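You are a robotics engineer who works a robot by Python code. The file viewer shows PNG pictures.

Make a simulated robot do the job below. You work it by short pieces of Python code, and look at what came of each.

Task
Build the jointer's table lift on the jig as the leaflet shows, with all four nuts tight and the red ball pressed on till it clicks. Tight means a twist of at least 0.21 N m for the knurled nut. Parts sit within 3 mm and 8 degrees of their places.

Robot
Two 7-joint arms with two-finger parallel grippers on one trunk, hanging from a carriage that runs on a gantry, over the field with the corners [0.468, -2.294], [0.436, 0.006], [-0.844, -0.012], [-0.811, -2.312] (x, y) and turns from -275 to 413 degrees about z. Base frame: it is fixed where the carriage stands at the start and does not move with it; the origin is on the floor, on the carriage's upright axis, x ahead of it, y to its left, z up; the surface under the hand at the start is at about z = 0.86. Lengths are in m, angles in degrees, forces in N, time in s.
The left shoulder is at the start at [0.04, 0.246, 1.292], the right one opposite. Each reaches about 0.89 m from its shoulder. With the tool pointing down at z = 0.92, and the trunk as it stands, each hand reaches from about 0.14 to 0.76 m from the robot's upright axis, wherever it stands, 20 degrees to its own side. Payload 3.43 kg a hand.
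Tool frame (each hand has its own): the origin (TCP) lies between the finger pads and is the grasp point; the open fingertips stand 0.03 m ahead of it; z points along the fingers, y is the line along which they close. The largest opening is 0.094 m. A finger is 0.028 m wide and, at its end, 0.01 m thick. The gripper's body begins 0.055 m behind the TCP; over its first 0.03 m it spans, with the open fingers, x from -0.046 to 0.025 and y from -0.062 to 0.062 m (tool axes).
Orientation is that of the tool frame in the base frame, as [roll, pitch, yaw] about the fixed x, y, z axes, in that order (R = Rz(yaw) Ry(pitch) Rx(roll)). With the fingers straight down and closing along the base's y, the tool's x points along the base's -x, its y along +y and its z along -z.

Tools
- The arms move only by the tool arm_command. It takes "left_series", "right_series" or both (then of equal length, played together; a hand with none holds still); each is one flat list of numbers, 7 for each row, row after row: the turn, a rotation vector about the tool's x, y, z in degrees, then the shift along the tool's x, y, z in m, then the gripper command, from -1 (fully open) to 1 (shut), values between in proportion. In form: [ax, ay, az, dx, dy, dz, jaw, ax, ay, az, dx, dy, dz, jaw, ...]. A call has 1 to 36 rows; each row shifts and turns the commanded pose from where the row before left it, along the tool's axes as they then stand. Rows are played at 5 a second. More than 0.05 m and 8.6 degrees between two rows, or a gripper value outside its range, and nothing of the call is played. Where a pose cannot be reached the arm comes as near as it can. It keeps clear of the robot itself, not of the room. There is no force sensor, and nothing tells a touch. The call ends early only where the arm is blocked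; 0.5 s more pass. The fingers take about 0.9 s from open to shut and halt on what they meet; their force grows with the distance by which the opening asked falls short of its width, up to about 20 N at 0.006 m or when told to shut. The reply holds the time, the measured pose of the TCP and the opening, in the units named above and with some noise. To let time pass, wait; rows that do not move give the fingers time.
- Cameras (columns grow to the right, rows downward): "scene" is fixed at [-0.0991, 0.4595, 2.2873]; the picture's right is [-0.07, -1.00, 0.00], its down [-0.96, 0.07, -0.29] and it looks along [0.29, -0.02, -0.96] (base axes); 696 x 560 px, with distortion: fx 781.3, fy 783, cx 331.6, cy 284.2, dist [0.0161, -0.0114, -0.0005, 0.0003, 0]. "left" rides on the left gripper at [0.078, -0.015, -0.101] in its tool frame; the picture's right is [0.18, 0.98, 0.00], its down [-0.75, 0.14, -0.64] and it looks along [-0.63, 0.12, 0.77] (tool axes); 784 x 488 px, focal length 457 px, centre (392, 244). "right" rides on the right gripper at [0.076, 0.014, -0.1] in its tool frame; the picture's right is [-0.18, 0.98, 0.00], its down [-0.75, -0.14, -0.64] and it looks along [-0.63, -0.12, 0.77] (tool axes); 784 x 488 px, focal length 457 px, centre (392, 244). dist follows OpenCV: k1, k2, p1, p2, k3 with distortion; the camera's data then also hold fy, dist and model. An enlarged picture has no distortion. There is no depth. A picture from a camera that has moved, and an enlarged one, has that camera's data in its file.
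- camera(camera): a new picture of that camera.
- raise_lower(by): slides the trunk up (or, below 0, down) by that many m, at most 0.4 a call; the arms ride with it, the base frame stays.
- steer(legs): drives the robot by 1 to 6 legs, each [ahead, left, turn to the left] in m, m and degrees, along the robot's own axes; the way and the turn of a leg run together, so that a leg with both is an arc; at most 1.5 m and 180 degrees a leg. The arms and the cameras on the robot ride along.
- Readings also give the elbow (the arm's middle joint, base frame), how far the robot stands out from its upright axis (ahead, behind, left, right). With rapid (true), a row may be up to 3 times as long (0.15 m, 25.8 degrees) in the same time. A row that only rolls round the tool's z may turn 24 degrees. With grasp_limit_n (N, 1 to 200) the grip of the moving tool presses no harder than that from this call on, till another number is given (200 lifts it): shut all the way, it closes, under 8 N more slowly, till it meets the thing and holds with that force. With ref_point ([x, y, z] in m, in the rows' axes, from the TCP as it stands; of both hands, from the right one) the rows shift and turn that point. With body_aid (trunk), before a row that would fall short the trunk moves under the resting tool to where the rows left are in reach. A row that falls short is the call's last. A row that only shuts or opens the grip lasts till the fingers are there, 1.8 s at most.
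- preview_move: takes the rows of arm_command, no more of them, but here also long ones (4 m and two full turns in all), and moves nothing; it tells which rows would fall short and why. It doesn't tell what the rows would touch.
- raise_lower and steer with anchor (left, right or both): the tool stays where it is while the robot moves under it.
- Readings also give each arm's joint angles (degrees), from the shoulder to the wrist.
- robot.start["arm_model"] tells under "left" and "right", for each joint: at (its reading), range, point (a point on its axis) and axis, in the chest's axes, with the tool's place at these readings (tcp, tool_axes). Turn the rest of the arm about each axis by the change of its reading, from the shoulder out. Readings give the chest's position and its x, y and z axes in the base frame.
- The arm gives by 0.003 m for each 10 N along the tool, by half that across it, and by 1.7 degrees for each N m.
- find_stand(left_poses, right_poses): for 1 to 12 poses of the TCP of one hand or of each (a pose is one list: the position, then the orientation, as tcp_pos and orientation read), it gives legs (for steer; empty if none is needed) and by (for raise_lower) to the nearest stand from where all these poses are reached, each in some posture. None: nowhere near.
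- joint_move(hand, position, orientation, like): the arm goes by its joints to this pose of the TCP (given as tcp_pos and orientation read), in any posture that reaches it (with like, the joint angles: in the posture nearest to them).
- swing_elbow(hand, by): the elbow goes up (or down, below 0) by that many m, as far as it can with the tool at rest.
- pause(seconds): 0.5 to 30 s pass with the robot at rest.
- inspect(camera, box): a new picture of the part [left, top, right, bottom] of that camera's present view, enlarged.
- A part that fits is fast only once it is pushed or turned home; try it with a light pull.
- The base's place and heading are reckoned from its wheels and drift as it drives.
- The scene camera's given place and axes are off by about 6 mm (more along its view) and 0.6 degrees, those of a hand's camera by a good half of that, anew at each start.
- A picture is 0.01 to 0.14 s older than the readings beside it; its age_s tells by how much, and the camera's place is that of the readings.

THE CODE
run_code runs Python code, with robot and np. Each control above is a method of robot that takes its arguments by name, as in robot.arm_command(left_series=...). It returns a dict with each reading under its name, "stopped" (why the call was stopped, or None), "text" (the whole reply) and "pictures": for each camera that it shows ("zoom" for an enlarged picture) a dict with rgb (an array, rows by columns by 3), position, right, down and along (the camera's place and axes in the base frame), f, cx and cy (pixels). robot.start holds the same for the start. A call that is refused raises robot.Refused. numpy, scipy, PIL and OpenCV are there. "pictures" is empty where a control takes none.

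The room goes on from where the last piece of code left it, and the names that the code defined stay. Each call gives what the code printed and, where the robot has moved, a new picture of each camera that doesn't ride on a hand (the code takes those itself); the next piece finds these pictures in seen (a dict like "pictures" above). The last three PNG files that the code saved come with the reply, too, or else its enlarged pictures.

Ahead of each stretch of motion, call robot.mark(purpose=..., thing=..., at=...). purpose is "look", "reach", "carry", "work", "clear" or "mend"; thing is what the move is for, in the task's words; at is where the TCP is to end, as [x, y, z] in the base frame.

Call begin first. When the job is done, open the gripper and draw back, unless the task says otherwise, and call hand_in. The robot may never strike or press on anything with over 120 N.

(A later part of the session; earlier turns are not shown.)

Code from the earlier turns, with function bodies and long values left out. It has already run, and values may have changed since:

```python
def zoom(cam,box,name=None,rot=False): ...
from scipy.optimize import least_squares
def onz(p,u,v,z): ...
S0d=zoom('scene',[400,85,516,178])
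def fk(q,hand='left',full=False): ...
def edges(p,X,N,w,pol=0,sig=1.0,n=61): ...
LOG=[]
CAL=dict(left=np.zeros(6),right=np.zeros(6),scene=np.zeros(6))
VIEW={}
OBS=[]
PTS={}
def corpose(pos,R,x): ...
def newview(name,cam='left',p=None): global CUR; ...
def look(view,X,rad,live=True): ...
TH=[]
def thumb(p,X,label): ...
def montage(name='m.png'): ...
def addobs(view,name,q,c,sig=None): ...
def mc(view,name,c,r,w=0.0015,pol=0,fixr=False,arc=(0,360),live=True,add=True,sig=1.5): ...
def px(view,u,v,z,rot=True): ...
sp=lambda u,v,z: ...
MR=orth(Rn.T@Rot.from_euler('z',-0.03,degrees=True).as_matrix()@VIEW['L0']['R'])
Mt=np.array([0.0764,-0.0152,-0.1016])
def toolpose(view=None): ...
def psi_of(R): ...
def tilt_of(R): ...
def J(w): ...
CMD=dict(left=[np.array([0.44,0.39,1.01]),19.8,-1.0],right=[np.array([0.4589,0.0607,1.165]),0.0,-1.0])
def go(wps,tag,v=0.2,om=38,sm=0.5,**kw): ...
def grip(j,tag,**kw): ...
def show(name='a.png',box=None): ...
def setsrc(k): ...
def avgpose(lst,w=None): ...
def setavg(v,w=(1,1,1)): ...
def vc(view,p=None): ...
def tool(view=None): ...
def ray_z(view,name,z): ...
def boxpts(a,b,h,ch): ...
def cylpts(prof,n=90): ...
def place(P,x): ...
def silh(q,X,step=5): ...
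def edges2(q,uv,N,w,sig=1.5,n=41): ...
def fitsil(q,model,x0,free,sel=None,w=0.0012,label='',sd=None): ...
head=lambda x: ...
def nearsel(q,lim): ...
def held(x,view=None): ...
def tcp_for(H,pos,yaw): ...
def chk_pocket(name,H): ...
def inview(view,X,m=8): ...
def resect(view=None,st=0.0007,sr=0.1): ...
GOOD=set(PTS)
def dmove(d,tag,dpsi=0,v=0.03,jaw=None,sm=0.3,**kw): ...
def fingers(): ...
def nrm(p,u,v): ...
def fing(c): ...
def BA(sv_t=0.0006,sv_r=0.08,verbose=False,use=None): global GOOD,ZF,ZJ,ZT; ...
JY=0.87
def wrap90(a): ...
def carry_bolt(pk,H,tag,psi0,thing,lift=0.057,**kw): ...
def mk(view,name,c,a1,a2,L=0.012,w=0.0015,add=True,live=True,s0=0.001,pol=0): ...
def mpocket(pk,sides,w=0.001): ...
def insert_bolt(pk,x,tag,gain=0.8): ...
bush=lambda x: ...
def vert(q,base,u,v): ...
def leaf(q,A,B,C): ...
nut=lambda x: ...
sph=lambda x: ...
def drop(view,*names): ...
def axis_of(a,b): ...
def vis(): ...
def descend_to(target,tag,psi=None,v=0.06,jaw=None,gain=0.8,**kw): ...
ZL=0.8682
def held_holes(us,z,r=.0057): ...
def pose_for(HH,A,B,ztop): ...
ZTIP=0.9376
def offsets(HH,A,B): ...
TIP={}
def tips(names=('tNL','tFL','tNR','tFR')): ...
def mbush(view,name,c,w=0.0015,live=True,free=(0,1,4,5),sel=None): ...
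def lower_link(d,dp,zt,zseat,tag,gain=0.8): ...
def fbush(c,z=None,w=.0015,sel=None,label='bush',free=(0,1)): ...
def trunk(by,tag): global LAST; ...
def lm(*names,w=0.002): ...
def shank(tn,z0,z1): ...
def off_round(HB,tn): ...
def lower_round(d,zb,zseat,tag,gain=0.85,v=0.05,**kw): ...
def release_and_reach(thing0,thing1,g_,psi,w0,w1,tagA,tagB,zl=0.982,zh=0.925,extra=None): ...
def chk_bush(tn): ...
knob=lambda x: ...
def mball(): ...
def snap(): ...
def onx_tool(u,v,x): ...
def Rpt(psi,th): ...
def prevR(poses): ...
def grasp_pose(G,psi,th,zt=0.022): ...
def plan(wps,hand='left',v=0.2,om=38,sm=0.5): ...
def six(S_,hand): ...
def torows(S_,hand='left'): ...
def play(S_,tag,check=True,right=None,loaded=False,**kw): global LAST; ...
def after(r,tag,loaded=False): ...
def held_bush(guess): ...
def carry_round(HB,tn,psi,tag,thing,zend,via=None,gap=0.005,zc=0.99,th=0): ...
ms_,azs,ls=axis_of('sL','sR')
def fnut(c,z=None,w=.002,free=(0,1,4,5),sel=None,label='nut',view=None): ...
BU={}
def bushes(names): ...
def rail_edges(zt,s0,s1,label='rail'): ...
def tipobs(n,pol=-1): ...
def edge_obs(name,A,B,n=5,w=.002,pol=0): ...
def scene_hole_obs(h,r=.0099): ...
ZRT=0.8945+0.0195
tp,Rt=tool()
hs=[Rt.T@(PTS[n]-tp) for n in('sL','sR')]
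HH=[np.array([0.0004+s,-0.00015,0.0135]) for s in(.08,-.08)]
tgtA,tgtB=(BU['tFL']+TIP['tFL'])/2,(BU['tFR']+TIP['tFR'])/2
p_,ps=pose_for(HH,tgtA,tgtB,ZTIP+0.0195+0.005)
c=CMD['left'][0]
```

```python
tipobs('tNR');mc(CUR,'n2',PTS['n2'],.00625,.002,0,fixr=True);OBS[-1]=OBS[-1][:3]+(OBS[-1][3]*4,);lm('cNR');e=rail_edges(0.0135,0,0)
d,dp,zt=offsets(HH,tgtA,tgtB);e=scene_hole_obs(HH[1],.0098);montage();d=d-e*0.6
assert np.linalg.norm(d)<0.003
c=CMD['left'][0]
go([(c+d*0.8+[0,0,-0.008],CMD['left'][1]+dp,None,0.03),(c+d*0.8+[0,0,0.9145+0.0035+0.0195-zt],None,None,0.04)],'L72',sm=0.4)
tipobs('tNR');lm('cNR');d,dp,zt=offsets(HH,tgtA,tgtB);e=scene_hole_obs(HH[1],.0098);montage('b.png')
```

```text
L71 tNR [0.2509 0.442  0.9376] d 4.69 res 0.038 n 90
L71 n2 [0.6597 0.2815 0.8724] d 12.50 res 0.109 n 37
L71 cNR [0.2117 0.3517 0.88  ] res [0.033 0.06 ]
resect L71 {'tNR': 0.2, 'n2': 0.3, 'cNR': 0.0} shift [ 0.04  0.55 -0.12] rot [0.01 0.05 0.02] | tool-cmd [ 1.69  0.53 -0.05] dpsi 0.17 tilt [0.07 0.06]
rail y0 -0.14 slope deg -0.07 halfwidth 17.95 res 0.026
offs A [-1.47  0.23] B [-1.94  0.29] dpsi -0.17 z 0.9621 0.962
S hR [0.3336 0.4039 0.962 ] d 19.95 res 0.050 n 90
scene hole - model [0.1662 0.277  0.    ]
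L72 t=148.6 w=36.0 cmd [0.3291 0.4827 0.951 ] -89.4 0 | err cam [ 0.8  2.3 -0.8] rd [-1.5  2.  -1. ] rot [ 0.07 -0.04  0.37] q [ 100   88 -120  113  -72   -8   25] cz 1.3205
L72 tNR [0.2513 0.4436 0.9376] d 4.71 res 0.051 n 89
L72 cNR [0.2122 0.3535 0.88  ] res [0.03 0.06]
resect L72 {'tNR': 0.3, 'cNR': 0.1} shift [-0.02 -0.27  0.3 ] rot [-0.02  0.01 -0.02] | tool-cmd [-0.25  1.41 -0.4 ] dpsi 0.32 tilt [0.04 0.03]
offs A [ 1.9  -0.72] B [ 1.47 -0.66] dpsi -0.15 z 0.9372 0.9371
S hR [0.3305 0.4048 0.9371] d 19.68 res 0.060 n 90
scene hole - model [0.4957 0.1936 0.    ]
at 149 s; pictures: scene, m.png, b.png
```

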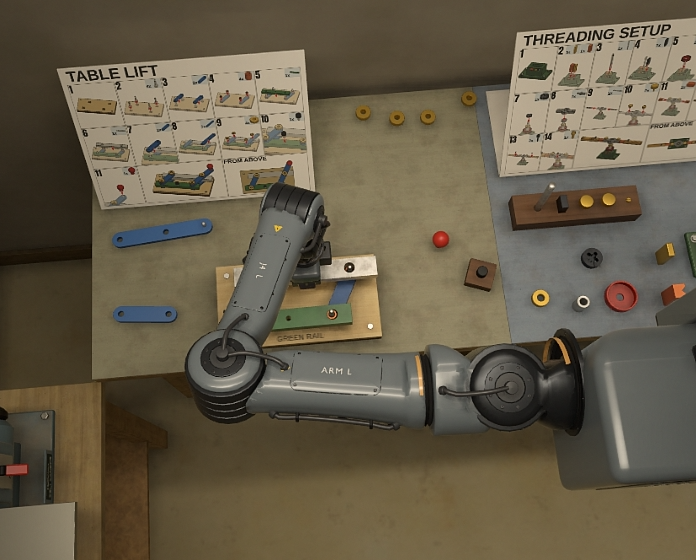

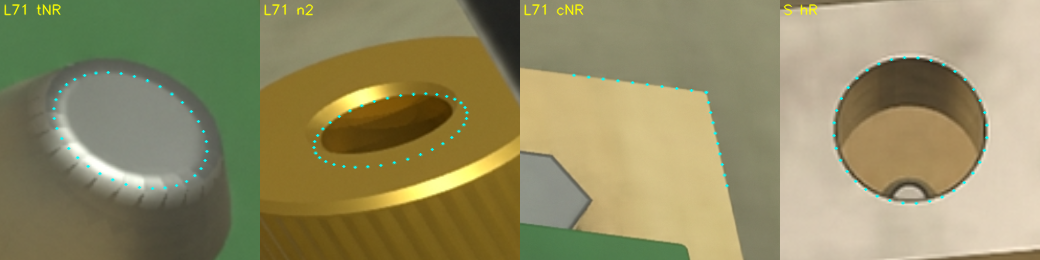

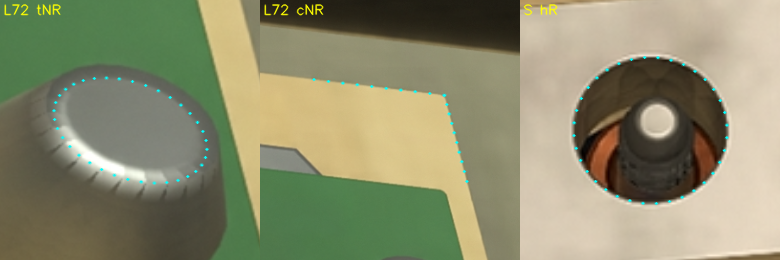

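```python
drop('L71','n2');d=d-e*0.7;print(d*1e3);c=CMD['left'][0]
go([(c+d*0.9+[0,0,-0.0008],CMD['left'][1]+dp*0.7,None,0.008),(c+d*0.9+[0,0,-0.008],None,None,0.018),(c+d*0.9+[0,0,ZRT-zt],None,None,0.03)],'L73',sm=0.3,loaded=True);show('a.png');offsets(HH,tgtA,tgtB)
zoom('scene',[290,225,406,318],'b.png');
```

```text
[ 1.3368 -0.8276  0.    ]
L73 t=150.2 w=36.0 cmd [0.3303 0.482  0.9279] -89.5 0 | err cam [1.1 2.  0.6] rd [-0.9  0.8 -0.1] rot [ 0.15  0.02 -0.03] q [  97   86 -121  111  -67   -8   24] cz 1.3206
offs A [-0.27 -0.03] B [0.57 0.05] dpsi 0.30 z 0.9149 0.9144
at 150 s; pictures: scene, a.png, b.png
```

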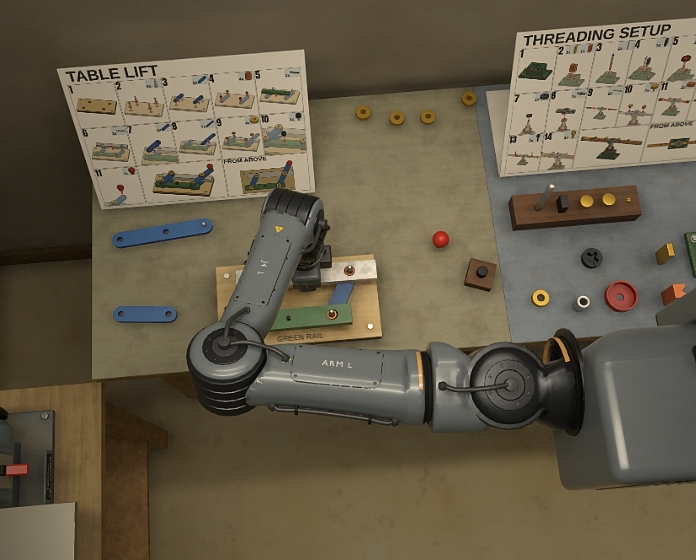

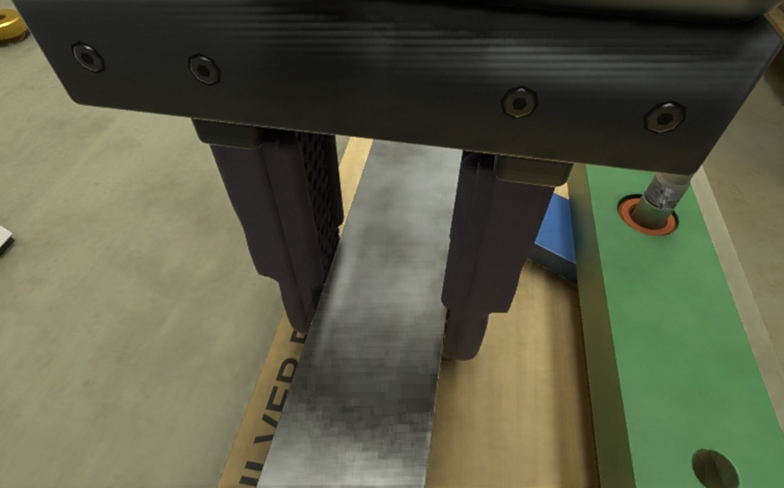

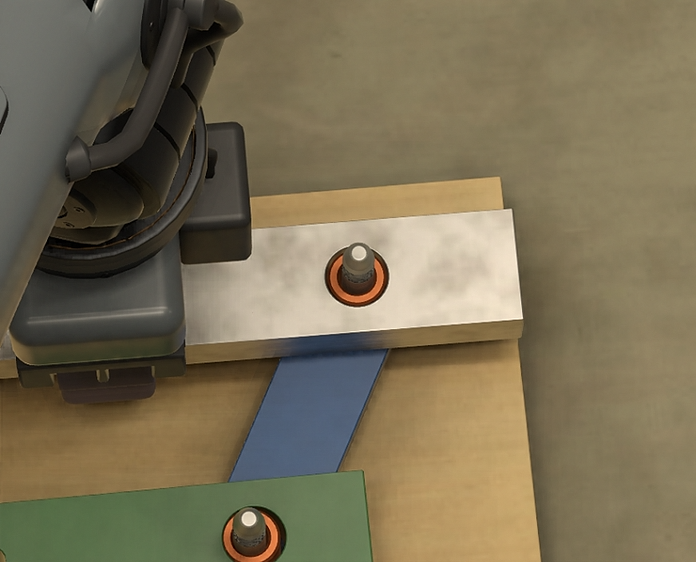

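```python
c=CMD['left'][0]
robot.mark(purpose='clear',thing='silver rail',at=[c[0],c[1],0.985])
grip(J(0.048),'L74',loaded=True)
m_,az,ln=axis_of('l2L','l2R');print(m_,az,ln)
robot.mark(purpose='reach',thing='third short blue link',at=[m_[0],m_[1],0.89])
go([(np.r_[c[:2],0.99],None,None,0.13),(np.r_[m_[:2],0.985]+[0.003,-0.03,0],az,J(0.046)),(np.r_[m_[:2],0.925],None,None,0.13)],'L75');show('a.png');vis()
SG=vc('S',zoom('scene',[210,225,390,370],'c.png'))
```

```text
L74 t=151.8 w=47.9 cmd [0.3303 0.482  0.9279] -89.5 0 | err cam [1.1 2.  0.6] rd [-0.9  0.7 -0.1] rot [ 0.14 -0.04 -0.02] q [  97   86 -121  112  -67   -8   24] cz 1.3206
[0.2891 0.7921 0.8683] -94.34888305036169 0.08948757819441987
L75 t=155.1 w=46.6 cmd [0.2891 0.7921 0.925 ] -94.3 0 | err cam [1.8 0.3 0.9] rd [ 0.2 -0.7  1.4] rot [-0.06 -0.02  0.12] q [  81   80 -117   45  -62   23  -33] cz 1.3238
{'pinT': [90, 116], 'lkM': [43, 230], 'l1R': [264, 191], 'l1L': [141, 350], 'l2R': [410, 256], 'l3L': [538, 315], 'l3R': [540, 168], 'pNL': [491, 64], 'pFL': [368, 27], 'cFL': [276, 99], 'cNL': [571, 116], 'uC': [232, 59]}
at 155 s; pictures: scene, a.png, c.png
```

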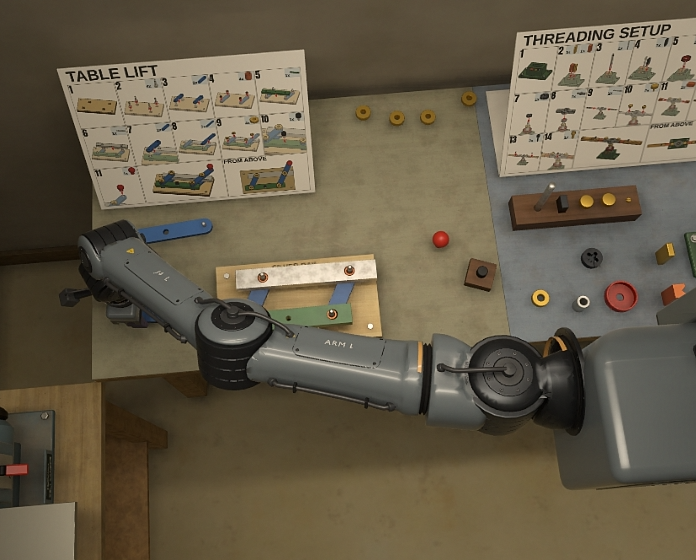

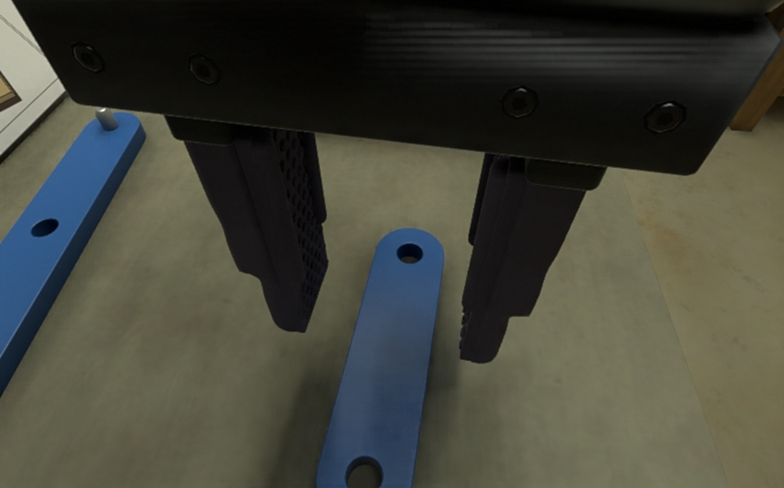

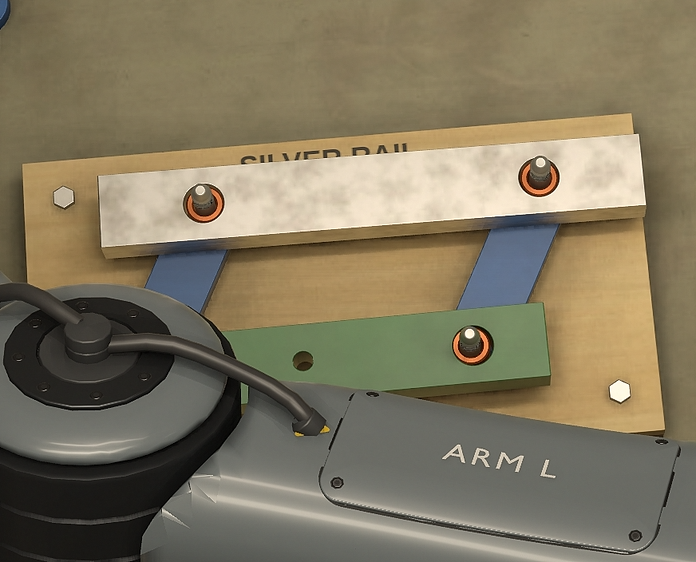

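```python
lm('l2R','lkM');tips(('tFL','tNR','tFR'))
descend_to(np.r_[m_[:2],0.8897],'L76',az,gain=0.6)
grip(1,'L77')
HH=held_holes([(355,447),(411,196)],ZL)
def fix_len(HH,L=0.0894):
    "the holes' known spacing fixes their depth along the camera's rays"
    o=corpose(Mt,MR,CAL['left'])[0];s=L/np.linalg.norm(HH[0]-HH[1]);print('depth scale',s);return [o+(h-o)*s for h in HH]
HH=fix_len(HH);print(HH);montage()
p_,ps=pose_for(HH,TIP['tNL'],TIP['tFL'],ZTIP+0.010+0.005);p_[1]-=0.0008;print(p_,ps)
robot.mark(purpose='carry',thing='third short blue link',at=[p_[0],p_[1],0.946])
c=CMD['left'][0]
go([(c+[0,0,0.04],None,None,0.11),(c+[0,-0.04,0.098],CMD['left'][1]+14,None,0.16),(p_+[0,0,0.013],ps,None),(p_,None,None,0.05)],'L78');show('a.png');vis()
```

```text
L75 l2R [0.2857 0.7461 0.8683] d 11.56 res 0.034 n 90
L75 lkM [0.4503 0.7495 0.8683] d 11.38 res 0.029 n 90
resect L75 {'l2R': 0.3, 'lkM': 0.2} shift [-0.04  0.96 -0.12] rot [0.06 0.03 0.  ] | tool-cmd [0.83 0.91 0.74] dpsi 0.11 tilt [0.04 0.01]
S tFL [0.3294 0.5639 0.9376] d 4.47 res 0.071 n 90
S tNR [0.2512 0.4429 0.9376] d 4.32 res 0.080 n 90
S tFR [0.3315 0.4038 0.9376] d 4.41 res 0.073 n 90
L76 t=156.3 w=46.6 cmd [0.2886 0.7915 0.8897] -94.3 0 | err cam [ 0.3  0.8 -0.2] rd [-0.9 -0.2  0.7] rot [-0.13 -0.02  0.21] q [  73   77 -117   43  -55   27  -29] cz 1.324
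L77 t=157.2 w=29.4 cmd [0.2886 0.7915 0.8897] -94.3 0 | err cam [ 1.3  2.8 -0.5] rd [-0.2  1.5 -0.7] rot [-0.06 -0.07  0.18] q [  73   77 -117   42  -55   28  -29] cz 1.3238
L77 h0 [0.2911 0.8388 0.8682] d 10.21 res 0.020 n 50
L77 h1 [0.2854 0.7478 0.8682] d 11.40 res 0.036 n 90
held [array([ 0.0456, -0.0013,  0.021 ]), array([-0.0455, -0.0003,  0.0211])] len 91.14
depth scale 0.9808961048330403
[array([ 0.0462, -0.0016,  0.0188]), array([-0.0432, -0.0006,  0.0188])]
[0.2907 0.5828 0.9714] -26.223960375227307
L78 t=160.4 w=29.4 cmd [0.2907 0.5828 0.9714] -26.2 0 | err cam [-0.9  0.9  0.8] rd [-0.5  0.5 -0.1] rot [0.13 0.07 0.26] q [  96  100 -110  104  -77   -5   69] cz 1.3206
{'gL': [566, 68], 'gC': [651, 54], 'gR': [730, 41], 'pinT': [161, 171], 'lkM': [47, 217], 'l1R': [90, 333], 'sL': [588, 26], 'pFR': [683, 231], 'pNR': [730, 386], 'pFL': [405, 301], 'cFL': [211, 279], 'tFL': [410, 219], 'tNL': [358, 462], 'cFR': [707, 168], 'tFR': [747, 148], 'uA': [765, 152], 'uC': [317, 205]}
at 160 s; pictures: scene, m.png, a.png
```

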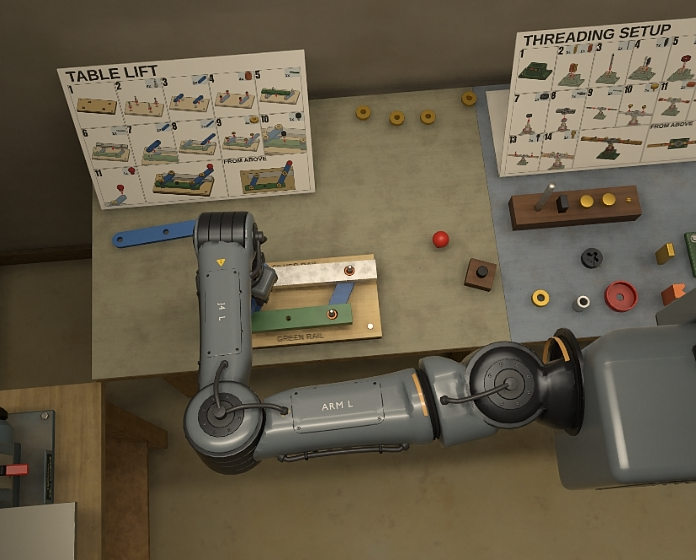

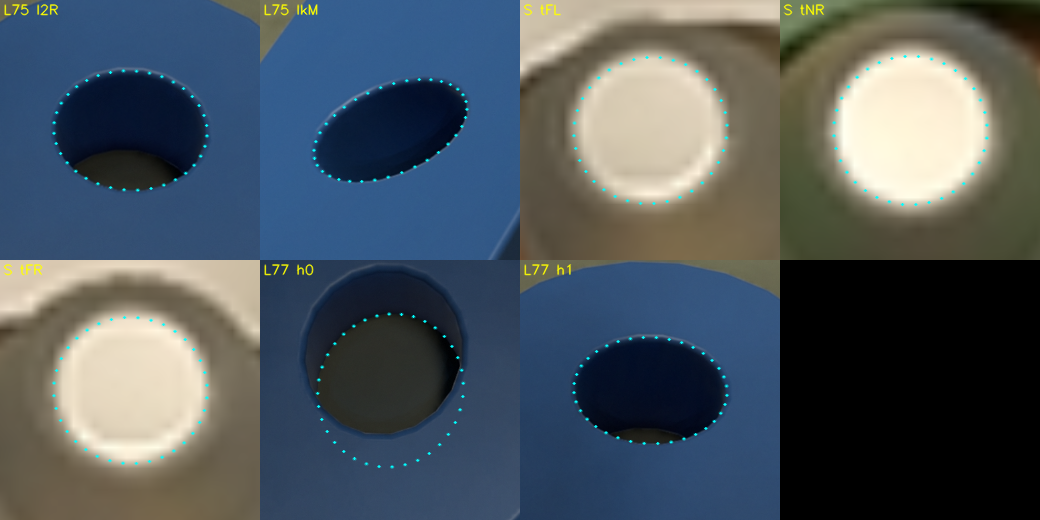

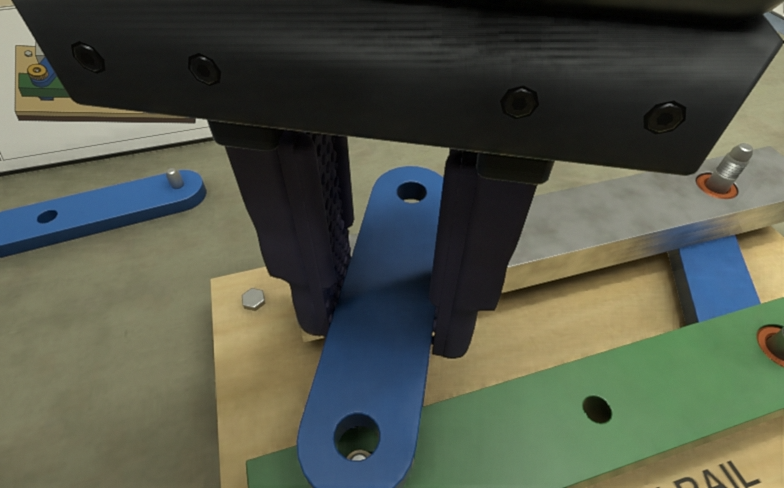

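```python
lm('cFL','lkM');tipobs('tFR');resect()
tp,Rt=tool();HH=held_holes([(357,436),(412,191)],(tp+Rt@[0,0,.0211])[2]);HH=fix_len(HH);print(HH)
d,dp,zt=offsets(HH,TIP['tNL'],TIP['tFL']);montage()
```

```text
L78 cFL [0.3676 0.6548 0.88  ] res [0.019 0.019]
L78 lkM [0.4502 0.7506 0.8683] d 11.24 res 0.039 n 90
resect L78 {'cFL': 0.1, 'lkM': 0.1} shift [-0.11 -0.04  0.09] rot [-0.    0.02 -0.01] | tool-cmd [-0.65  0.55  0.39] dpsi 0.23 tilt [-0.06  0.11]
L78 tFR [0.3308 0.4043 0.9376] d 4.96 res 0.091 n 60
resect L78 {'cFL': 0.7, 'lkM': 0.3, 'tFR': 0.6} shift [ 0.02 -0.    0.14] rot [-0.02  0.01 -0.07] | tool-cmd [-0.5   0.57  0.46] dpsi 0.27 tilt [-0.05  0.06]
L78 h0 [0.2513 0.602  0.9508] d 11.20 res 0.048 n 90
L78 h1 [0.3309 0.5632 0.9508] d 11.33 res 0.041 n 89
held [array([ 0.0431, -0.0002,  0.0212]), array([-0.0455, -0.0003,  0.021 ])] len 88.55
depth scale 1.009619348897654
[array([ 0.0427, -0.0001,  0.0223]), array([-0.0467, -0.0002,  0.0222])]
offs A [-3.4   0.74] B [-2.65  1.06] dpsi 0.40 z 0.9496 0.9496
at 160 s; pictures: m.png
```

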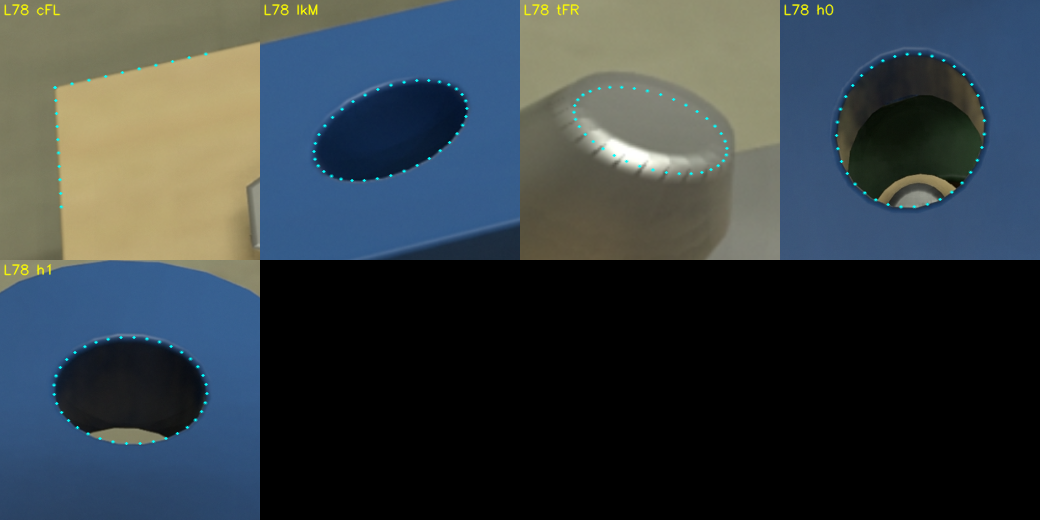

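```python
def lower_link(d,dp,zt,zseat,tag,gain=0.9,dz0=-0.002):
    c=CMD['left'][0];d=d*gain
    go([(c+d+[0,0,dz0],CMD['left'][1]+dp*0.8,None,0.012),(c+d+[0,0,(zseat-zt)*0.6],None,None,0.025),(c+d+[0,0,zseat-zt],None,None,0.035)],tag,sm=0.35,loaded=True)
ZL2=0.9243
lower_link(d,dp,zt,ZL2,'L79');show('a.png');offsets(HH,TIP['tNL'],TIP['tFL']);vis()
```

```text
L79 t=162.2 w=29.4 cmd [0.2879 0.5836 0.9461] -25.9 0 | err cam [-1.6  1.   0.9] rd [-1.3  0.7  0. ] rot [ 0.15 -0.01 -0.23] q [  94   99 -113  103  -71   -5   68] cz 1.3206
offs A [ 0.19 -0.52] B [1.07 0.07] dpsi 0.59 z 0.9243 0.9243
{'gL': [574, 34], 'gC': [662, 21], 'gR': [744, 8], 'pinT': [147, 134], 'lkM': [24, 182], 'l1R': [66, 299], 'pFR': [704, 193], 'pNL': [365, 478], 'pNR': [763, 350], 'pFL': [407, 263], 'cFL': [196, 242], 'tFL': [412, 162], 'tNL': [354, 414], 'cFR': [727, 131], 'uC': [312, 170]}
at 162 s; pictures: scene, a.png
```

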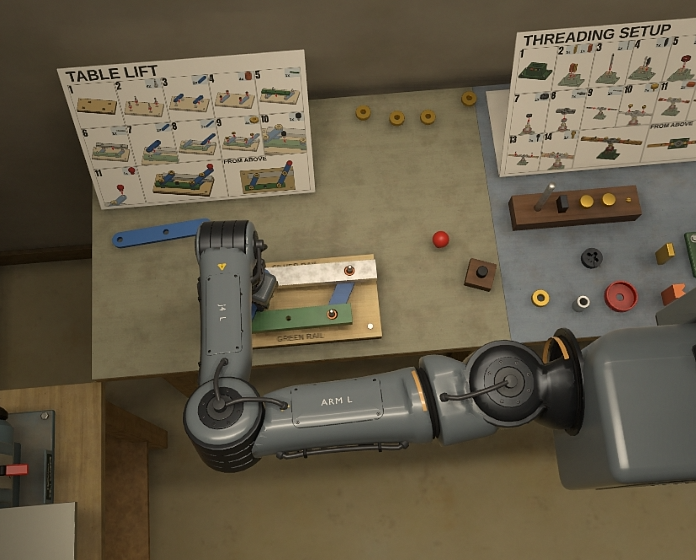

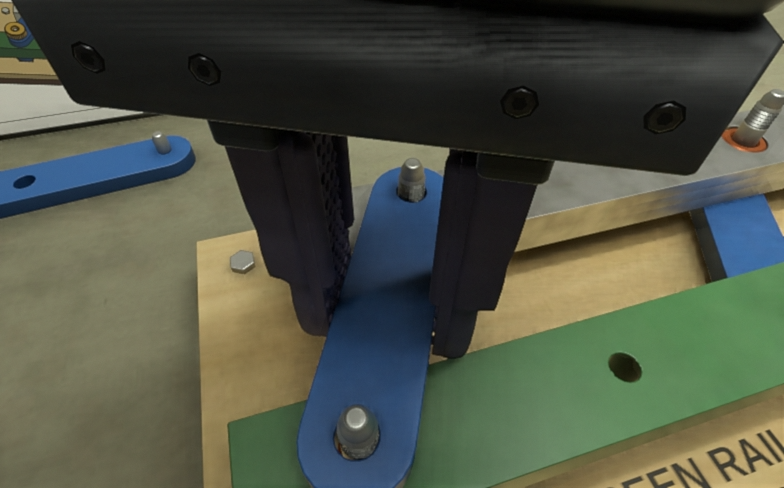

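```python
c=CMD['left'][0]
robot.mark(purpose='clear',thing='third short blue link',at=[c[0],c[1],0.985])
grip(J(0.046),'L80',loaded=True);show('b.png')
_,az,ln=axis_of('lkE','lkM');u=np.array([np.cos(np.radians(az)),np.sin(np.radians(az)),0]);gl=PTS['lkM']+0.004*u;print(gl,az,ln)
robot.mark(purpose='reach',thing='long blue lever',at=[gl[0],gl[1],0.89])
wp=[(np.r_[c[:2],0.985],None,None,0.13),(np.r_[gl[:2],0.97]+[-0.025,-0.025,0],az+6,None),(np.r_[gl[:2],0.925],az,None,0.12)]
S_=plan(wp+[(np.r_[gl[:2],0.889],None,None,0.1)]);print(robot.preview_move(left_series=torows(S_).ravel().tolist())['text'])
```

```text
L80 t=163.2 w=45.9 cmd [0.2879 0.5836 0.9461] -25.9 0 | err cam [-0.4  1.2 -0.3] rd [-1.3  0.6 -0.1] rot [0.09 0.   0.34] q [  94   99 -113  103  -71   -5   68] cz 1.3206
[0.4506 0.7468 0.8683] -83.95936991797709 0.08942590614223289
left hand would fall short: row 14 (row 14: joint 3 at its end (1 is at the shoulder); short by 0.005 m and 0.0 degrees; another posture of the arm reaches the last pose; with body_aid the robot looks for a place from which the rows are in reach)
at 163 s; pictures: scene, b.png
```

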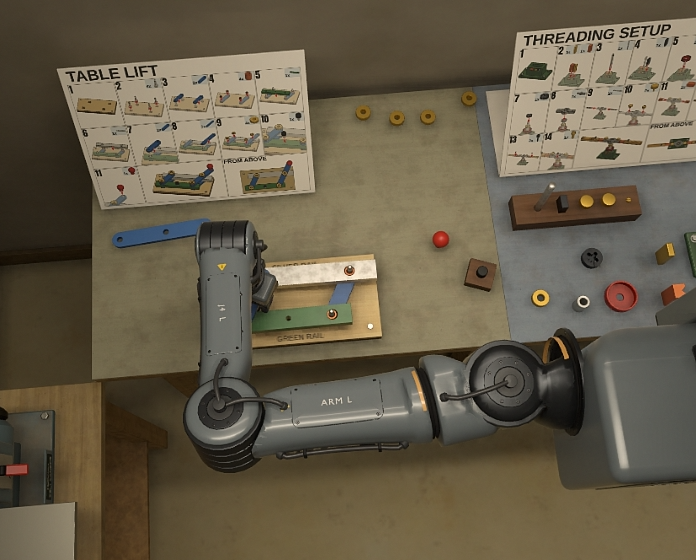

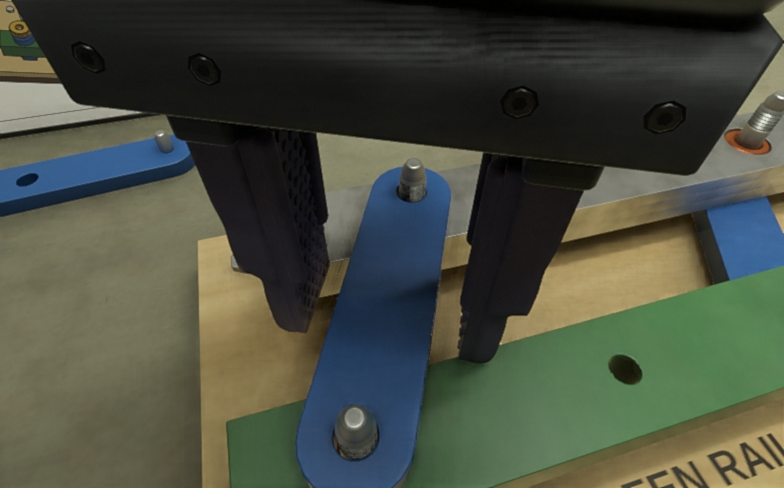

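```python
go(wp,'L81');show('a.png');vis()
lm('lkM');mc(CUR,'pinT',np.r_[0.4577,0.6759,0.8807],.0022,.0012,0,add=False)
tp,Rt=tool();print(Rt.T@(PTS['lkM']-tp));tips(('tNR','tFR'));montage()
```

```text
L81 t=166.2 w=45.9 cmd [0.4506 0.7468 0.925 ] -84.0 0 | err cam [ 0.1 -0.3 -0.5] rd [-2.3 -0.3 -0.6] rot [-0.1   0.07 -0.26] q [  77   49 -144   16  -49   55   -1] cz 1.3194
{'pinT': [407, 199], 'lkM': [384, 357], 'l1R': [644, 336], 'pFL': [695, 102], 'cFL': [627, 200], 'uC': [522, 124]}
L81 lkM [0.4505 0.7509 0.8683] d 11.69 res 0.053 n 90
resect L81 {'lkM': 0.1} shift [-0.28 -0.08 -0.01] rot [ 0.   -0.02 -0.  ] | tool-cmd [-1.19 -0.34 -0.46] dpsi -0.22 tilt [-0.07 -0.09]
L81 pinT [0.4584 0.6767 0.8807] d 4.25 res 0.090 n 77
[0.0043 0.0013 0.0563]
S tNR [0.2512 0.4429 0.9376] d 4.32 res 0.070 n 90
S tFR [0.3324 0.4037 0.9376] d 3.06 res 0.193 n 48
at 166 s; pictures: scene, a.png, m.png
```

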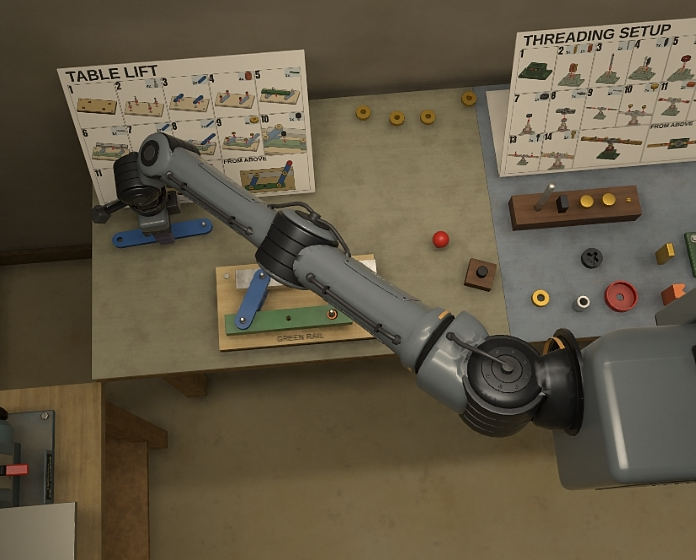

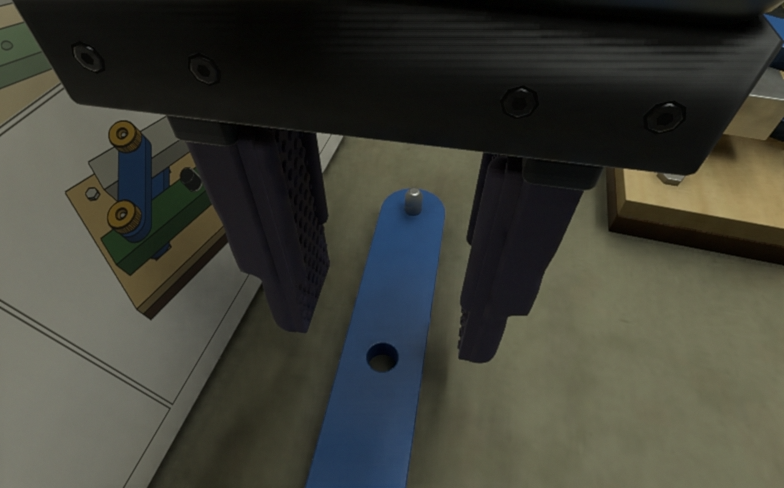

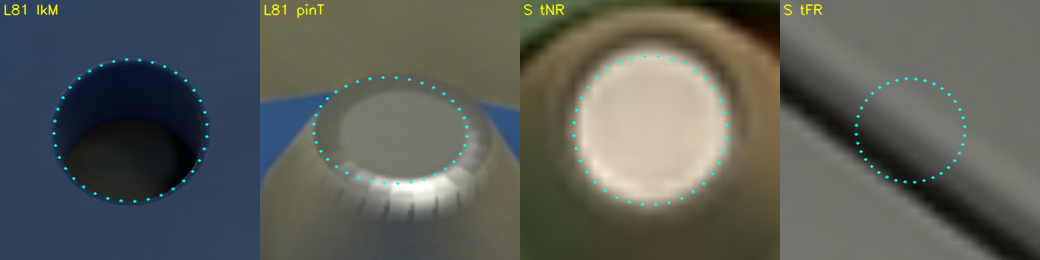

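```python
TIP['tFR']=np.array([0.3315,0.4038,ZTIP])
trunk(-0.034,'L82')
lm('lkM');tp,Rt=tool();print(tp,Rt.T@(PTS['lkM']-tp));TH.clear()
assert tp[2]<0.8935
grip(1,'L83');show('a.png');vis()
```

```text
L82 t=167.2 w=45.9 cmd [0.4506 0.7468 0.891 ] -84.0 0 | err cam [-0.5 -0.9 -0.4] rd [-1.   0.1 -0.3] rot [ 0.02  0.   -0.11] q [  76   49 -143   15  -49   55   -1] cz 1.2881
None [0.379, -0.2487, 1.1604]
L82 lkM [0.4506 0.7508 0.8683] d 11.70 res 0.041 n 90
resect L82 {'lkM': 0.1} shift [-0.38 -0.02 -0.06] rot [ 0.01 -0.02 -0.  ] | tool-cmd [-1.03 -0.34 -0.33] dpsi -0.10 tilt [-0.02  0.02]
[0.4495 0.7465 0.8907] [0.0042 0.0011 0.0224]
L83 t=168.4 w=30.0 cmd [0.4506 0.7468 0.891 ] -84.0 0 | err cam [-0.3 -0.9 -0.3] rd [-0.8 -0.  -0.3] rot [ 0.03 -0.08 -0.13] q [  76   49 -143   15  -49   54   -1] cz 1.2881
{'pinT': [412, 136], 'lkM': [384, 307], 'l1R': [692, 284], 'pFL': [733, 41], 'cFL': [664, 136], 'uC': [539, 67]}
at 168 s; pictures: scene, a.png
```

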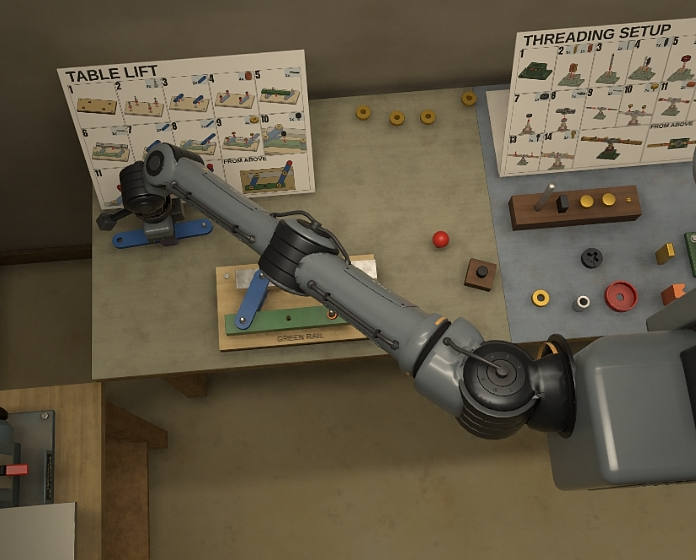

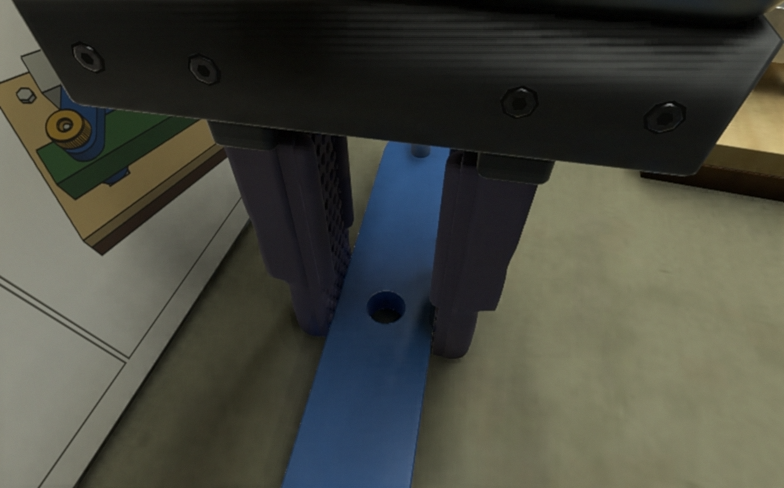

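```python
tp,Rt=tool();hm=Rt.T@(mc(CUR,'hm',px(CUR,386,307,ZL),.0058,.001,add=False)-tp);print(hm)
def bar_edges(zt,hw):
    tp,Rt=tool();q=vc(CUR,zoom('left',[220,0,580,224]));q2=vc(CUR,zoom('left',[280,230,500,367]));rows=[]
    for qq,ss,sides in((q,np.linspace(.024,.05,25),(-1,1)),(q2,np.linspace(-.065,-.04,20),(1,))):
        for sg in sides:
            X=np.array([tp+Rt@[s,sg*hw,zt] for s in ss]);N=np.tile(sg*Rt[:,1],(len(ss),1));e,g=edges(qq,X,N,.0012,0,1.5)
            rows+=[(s,sg,sg*ee) for s,ee,gg in zip(ss,e,g) if gg>0.3*np.median(g)]
    A=np.array(rows);so=least_squares(lambda x:x[0]+x[1]*A[:,0]+x[2]*A[:,1]-A[:,2],[0,0,0],loss='cauchy',f_scale=1e-4)
    print('y0 %.2f slope deg %.2f halfwidth %.2f res %.3f'%(so.x[0]*1e3,np.degrees(so.x[1]),1e3*(hw+so.x[2]),1e3*np.median(abs(so.fun))));return so.x
e=bar_edges(hm[2],.015)
hE=mc('S','lkE',tp+Rt@(hm+[.0894,0,0]),.0057,.0015,add=False);print(Rt.T@(hE-tp))
HH=[hm+[.0894,0,0],hm];montage()
p_,ps=pose_for(HH,TIP['tNR'],TIP['tFR'],ZTIP+0.010+0.005);p_[1]-=0.001;print(p_,ps)
robot.mark(purpose='carry',thing='long blue lever',at=[p_[0],p_[1],0.946])
trunk(0.034,'L84');c=CMD['left'][0];GOOD.discard('lkM')
go([(c+[-0.025,-0.04,0.066],CMD['left'][1]+6,None,0.15),(p_+[0,0,0.016],ps,None),(p_,None,None,0.05)],'L85');show('a.png');vis()
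```

```text
L83 hm [0.4496 0.7506 0.8682] d 11.75 res 0.043 n 89
[ 0.0042 -0.0001  0.0226]
y0 -0.15 slope deg 0.00 halfwidth 14.91 res 0.035
S lkE [0.4397 0.8396 0.8682] d 11.42 res 0.066 n 90
[ 0.0937 -0.0008  0.0226]
[0.3353 0.4011 0.9752] -25.941602835749023
L84 t=169.5 w=30.0 cmd [0.4506 0.7468 0.925 ] -84.0 0 | err cam [ 0.2 -1.6 -1.3] rd [-2.  -3.3 -1.6] rot [-0.12 -0.03 -0.1 ] q [  76   49 -144   15  -49   55   -1] cz 1.3216
None [0.3788, -0.2476, 1.1931]
L85 t=172.9 w=30.0 cmd [0.3353 0.4011 0.9752] -25.9 0 | err cam [-1.8 -0.6  0. ] rd [-1.8 -0.8 -0.1] rot [-0.06  0.04 -0.15] q [  85   81 -101  123  -77   -9  105] cz 1.3215
{'gL': [354, 142], 'gC': [464, 123], 'gR': [564, 105], 'sR': [575, 46], 'sL': [408, 84], 'pFR': [381, 397], 'cFR': [456, 294], 'tFR': [380, 329], 'uA': [554, 261], 'uB': [717, 305], 'uD': [283, 49], 'n2': [418, 31]}
at 173 s; pictures: scene, m.png, a.png
```

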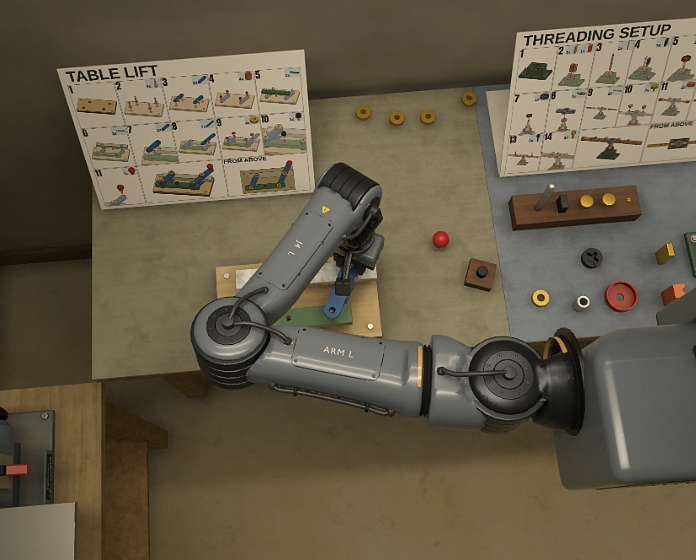

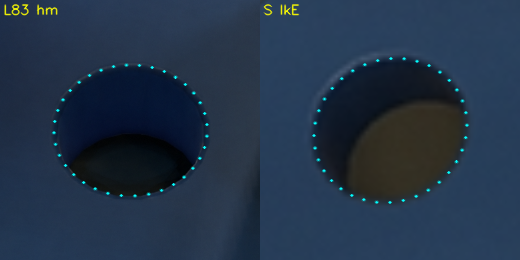

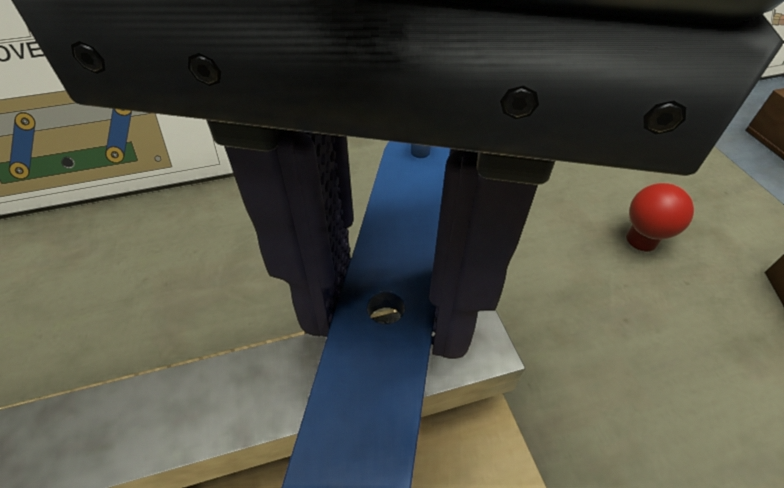

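```python
VIEW['S']['tiles']=[dict(SG)]
c=onz(SG,645,206,0.9139);c=mk('S','rNR',c,JY+90,JY,live=False,add=False,w=.001);PTS['rNR']=c;GOOD.add('rNR')
mk(CUR,'rNR',PTS['rNR'],JY+90,JY,w=.003);mball();resect()
tp,Rt=tool();print((Rt.T@(mc(CUR,'hm',tp+Rt@hm,.0058,.001,add=False)-tp)-hm)*1e3)
d,dp,zt=offsets(HH,TIP['tNR'],TIP['tFR']);e=scene_hole_obs(HH[0],.0057);montage()
```

```text
S rNR [0.3144 0.3545 0.9139] res [0.1   0.085]
L85 rNR [0.3146 0.354  0.9139] res [0.02  0.017]
ball [0.3919 0.2227 0.8832 0.     0.016 ] res 0.063 n 175
resect L85 {'rNR': 0.7, 'ball': 0.4} shift [ 0.27 -0.31 -0.99] rot [0.09 0.12 0.01] | tool-cmd [-1.24 -0.54 -1.12] dpsi -0.05 tilt [-0.09  0.07]
L85 hm [0.3298 0.4024 0.9515] d 11.16 res 0.029 n 73
[ 0.4277 -0.0981  0.0008]
offs A [1.27 1.42] B [1.24 1.52] dpsi 0.05 z 0.9517 0.9515
S hR [0.2498 0.4416 0.9517] d 11.56 res 0.059 n 83
scene hole - model [-0.1471  0.1734  0.    ]
at 173 s; pictures: m.png
```

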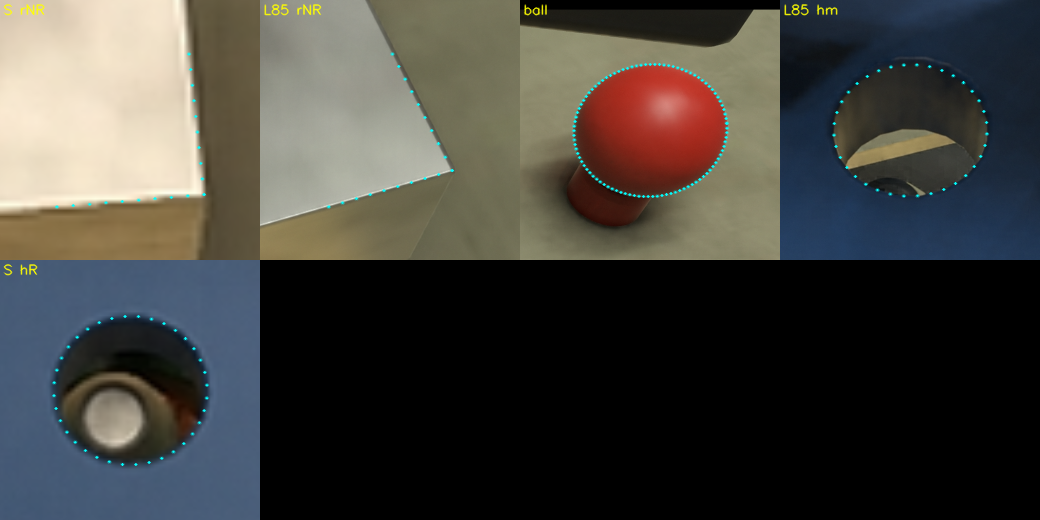

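```python
lower_link(d,dp,zt,ZL2,'L86',gain=0.7,dz0=-0.003);show('a.png');offsets(HH,TIP['tNR'],TIP['tFR'])
zoom('scene',[290,235,406,328],'b.png');
```

```text
L86 t=174.9 w=30.0 cmd [0.3362 0.4021 0.9479] -25.9 0 | err cam [-1.6  0.4 -2. ] rd [-1.6 -1.4 -0.4] rot [ 0.    0.02 -0.24] q [  81   80 -102  121  -73  -12  103] cz 1.3215
offs A [0.61 0.14] B [0.69 0.46] dpsi 0.21 z 0.9242 0.9241
at 175 s; pictures: scene, a.png, b.png
```

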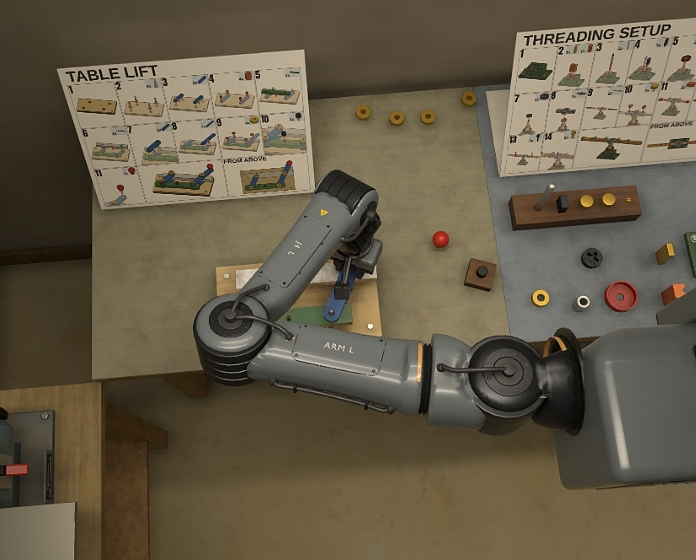

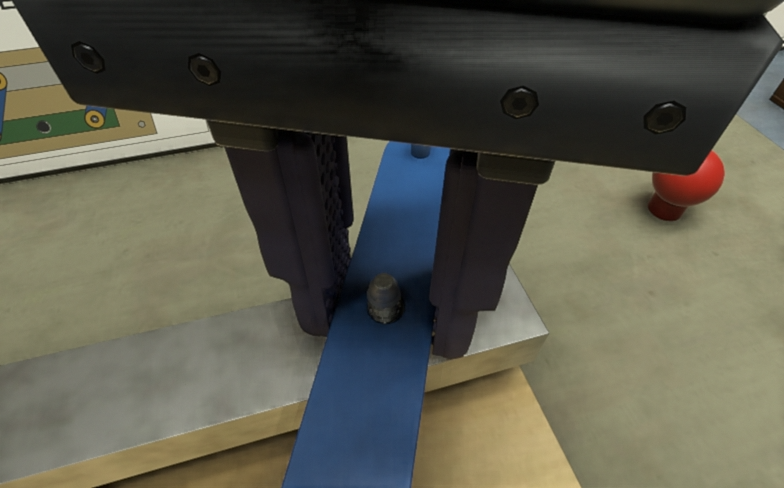

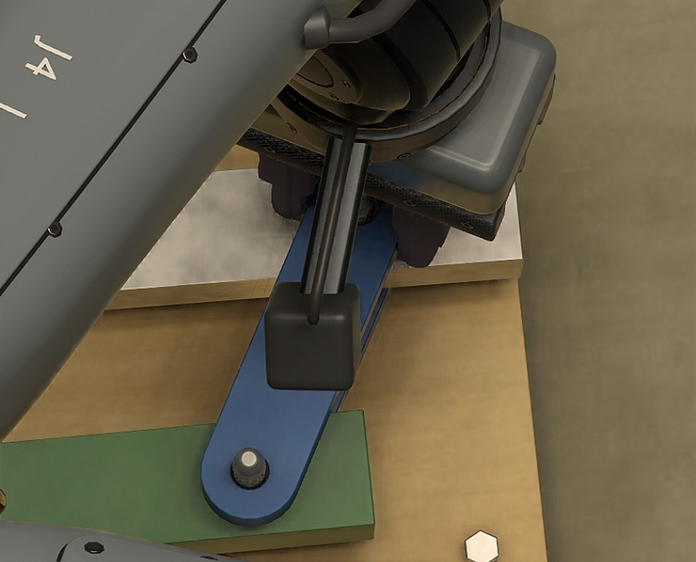

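```python
W=vc('S',zoom('scene',[0,215,116,308],'a.png'))
for n,i in(('n1',0),('n2',1),('n3',2),('n4',3)):
    c=px('S',*[(363,111.5),(397,117.5),(427.7,116.5),(469,98.3)][i],0.8724);PTS[n]=mc('S',n,c,.0062,.0012,0,fixr=True,add=False)
montage()
zoom('scene',[280,140,420,260],'b.png');
P,R,pts_,ax_=fk(LOG[-1]['q'],full=True);print(pts_+[0,0,1.3215],ax_[4],ax_[5])
```

```text
S n1 [0.678  0.3489 0.8724] d 12.40 res 0.137 n 63
S n2 [0.6605 0.2822 0.8724] d 12.40 res 0.133 n 72
S n3 [0.6581 0.2196 0.8724] d 12.40 res 0.125 n 59
S n4 [0.693  0.1318 0.8724] d 12.40 res 0.092 n 53
[[0.04   0.1732 1.3215]
 [0.04   0.2462 1.3215]
 [0.0574 0.3463 1.3188]
 [0.1268 0.5745 1.3013]
 [0.3448 0.4143 1.2126]
 [0.3349 0.4018 1.1361]
 [0.335  0.4017 1.0811]] [-0.6183 -0.7589  0.2044] [-0.7755  0.6313 -0.002 ]
at 175 s; pictures: a.png, m.png, b.png
```

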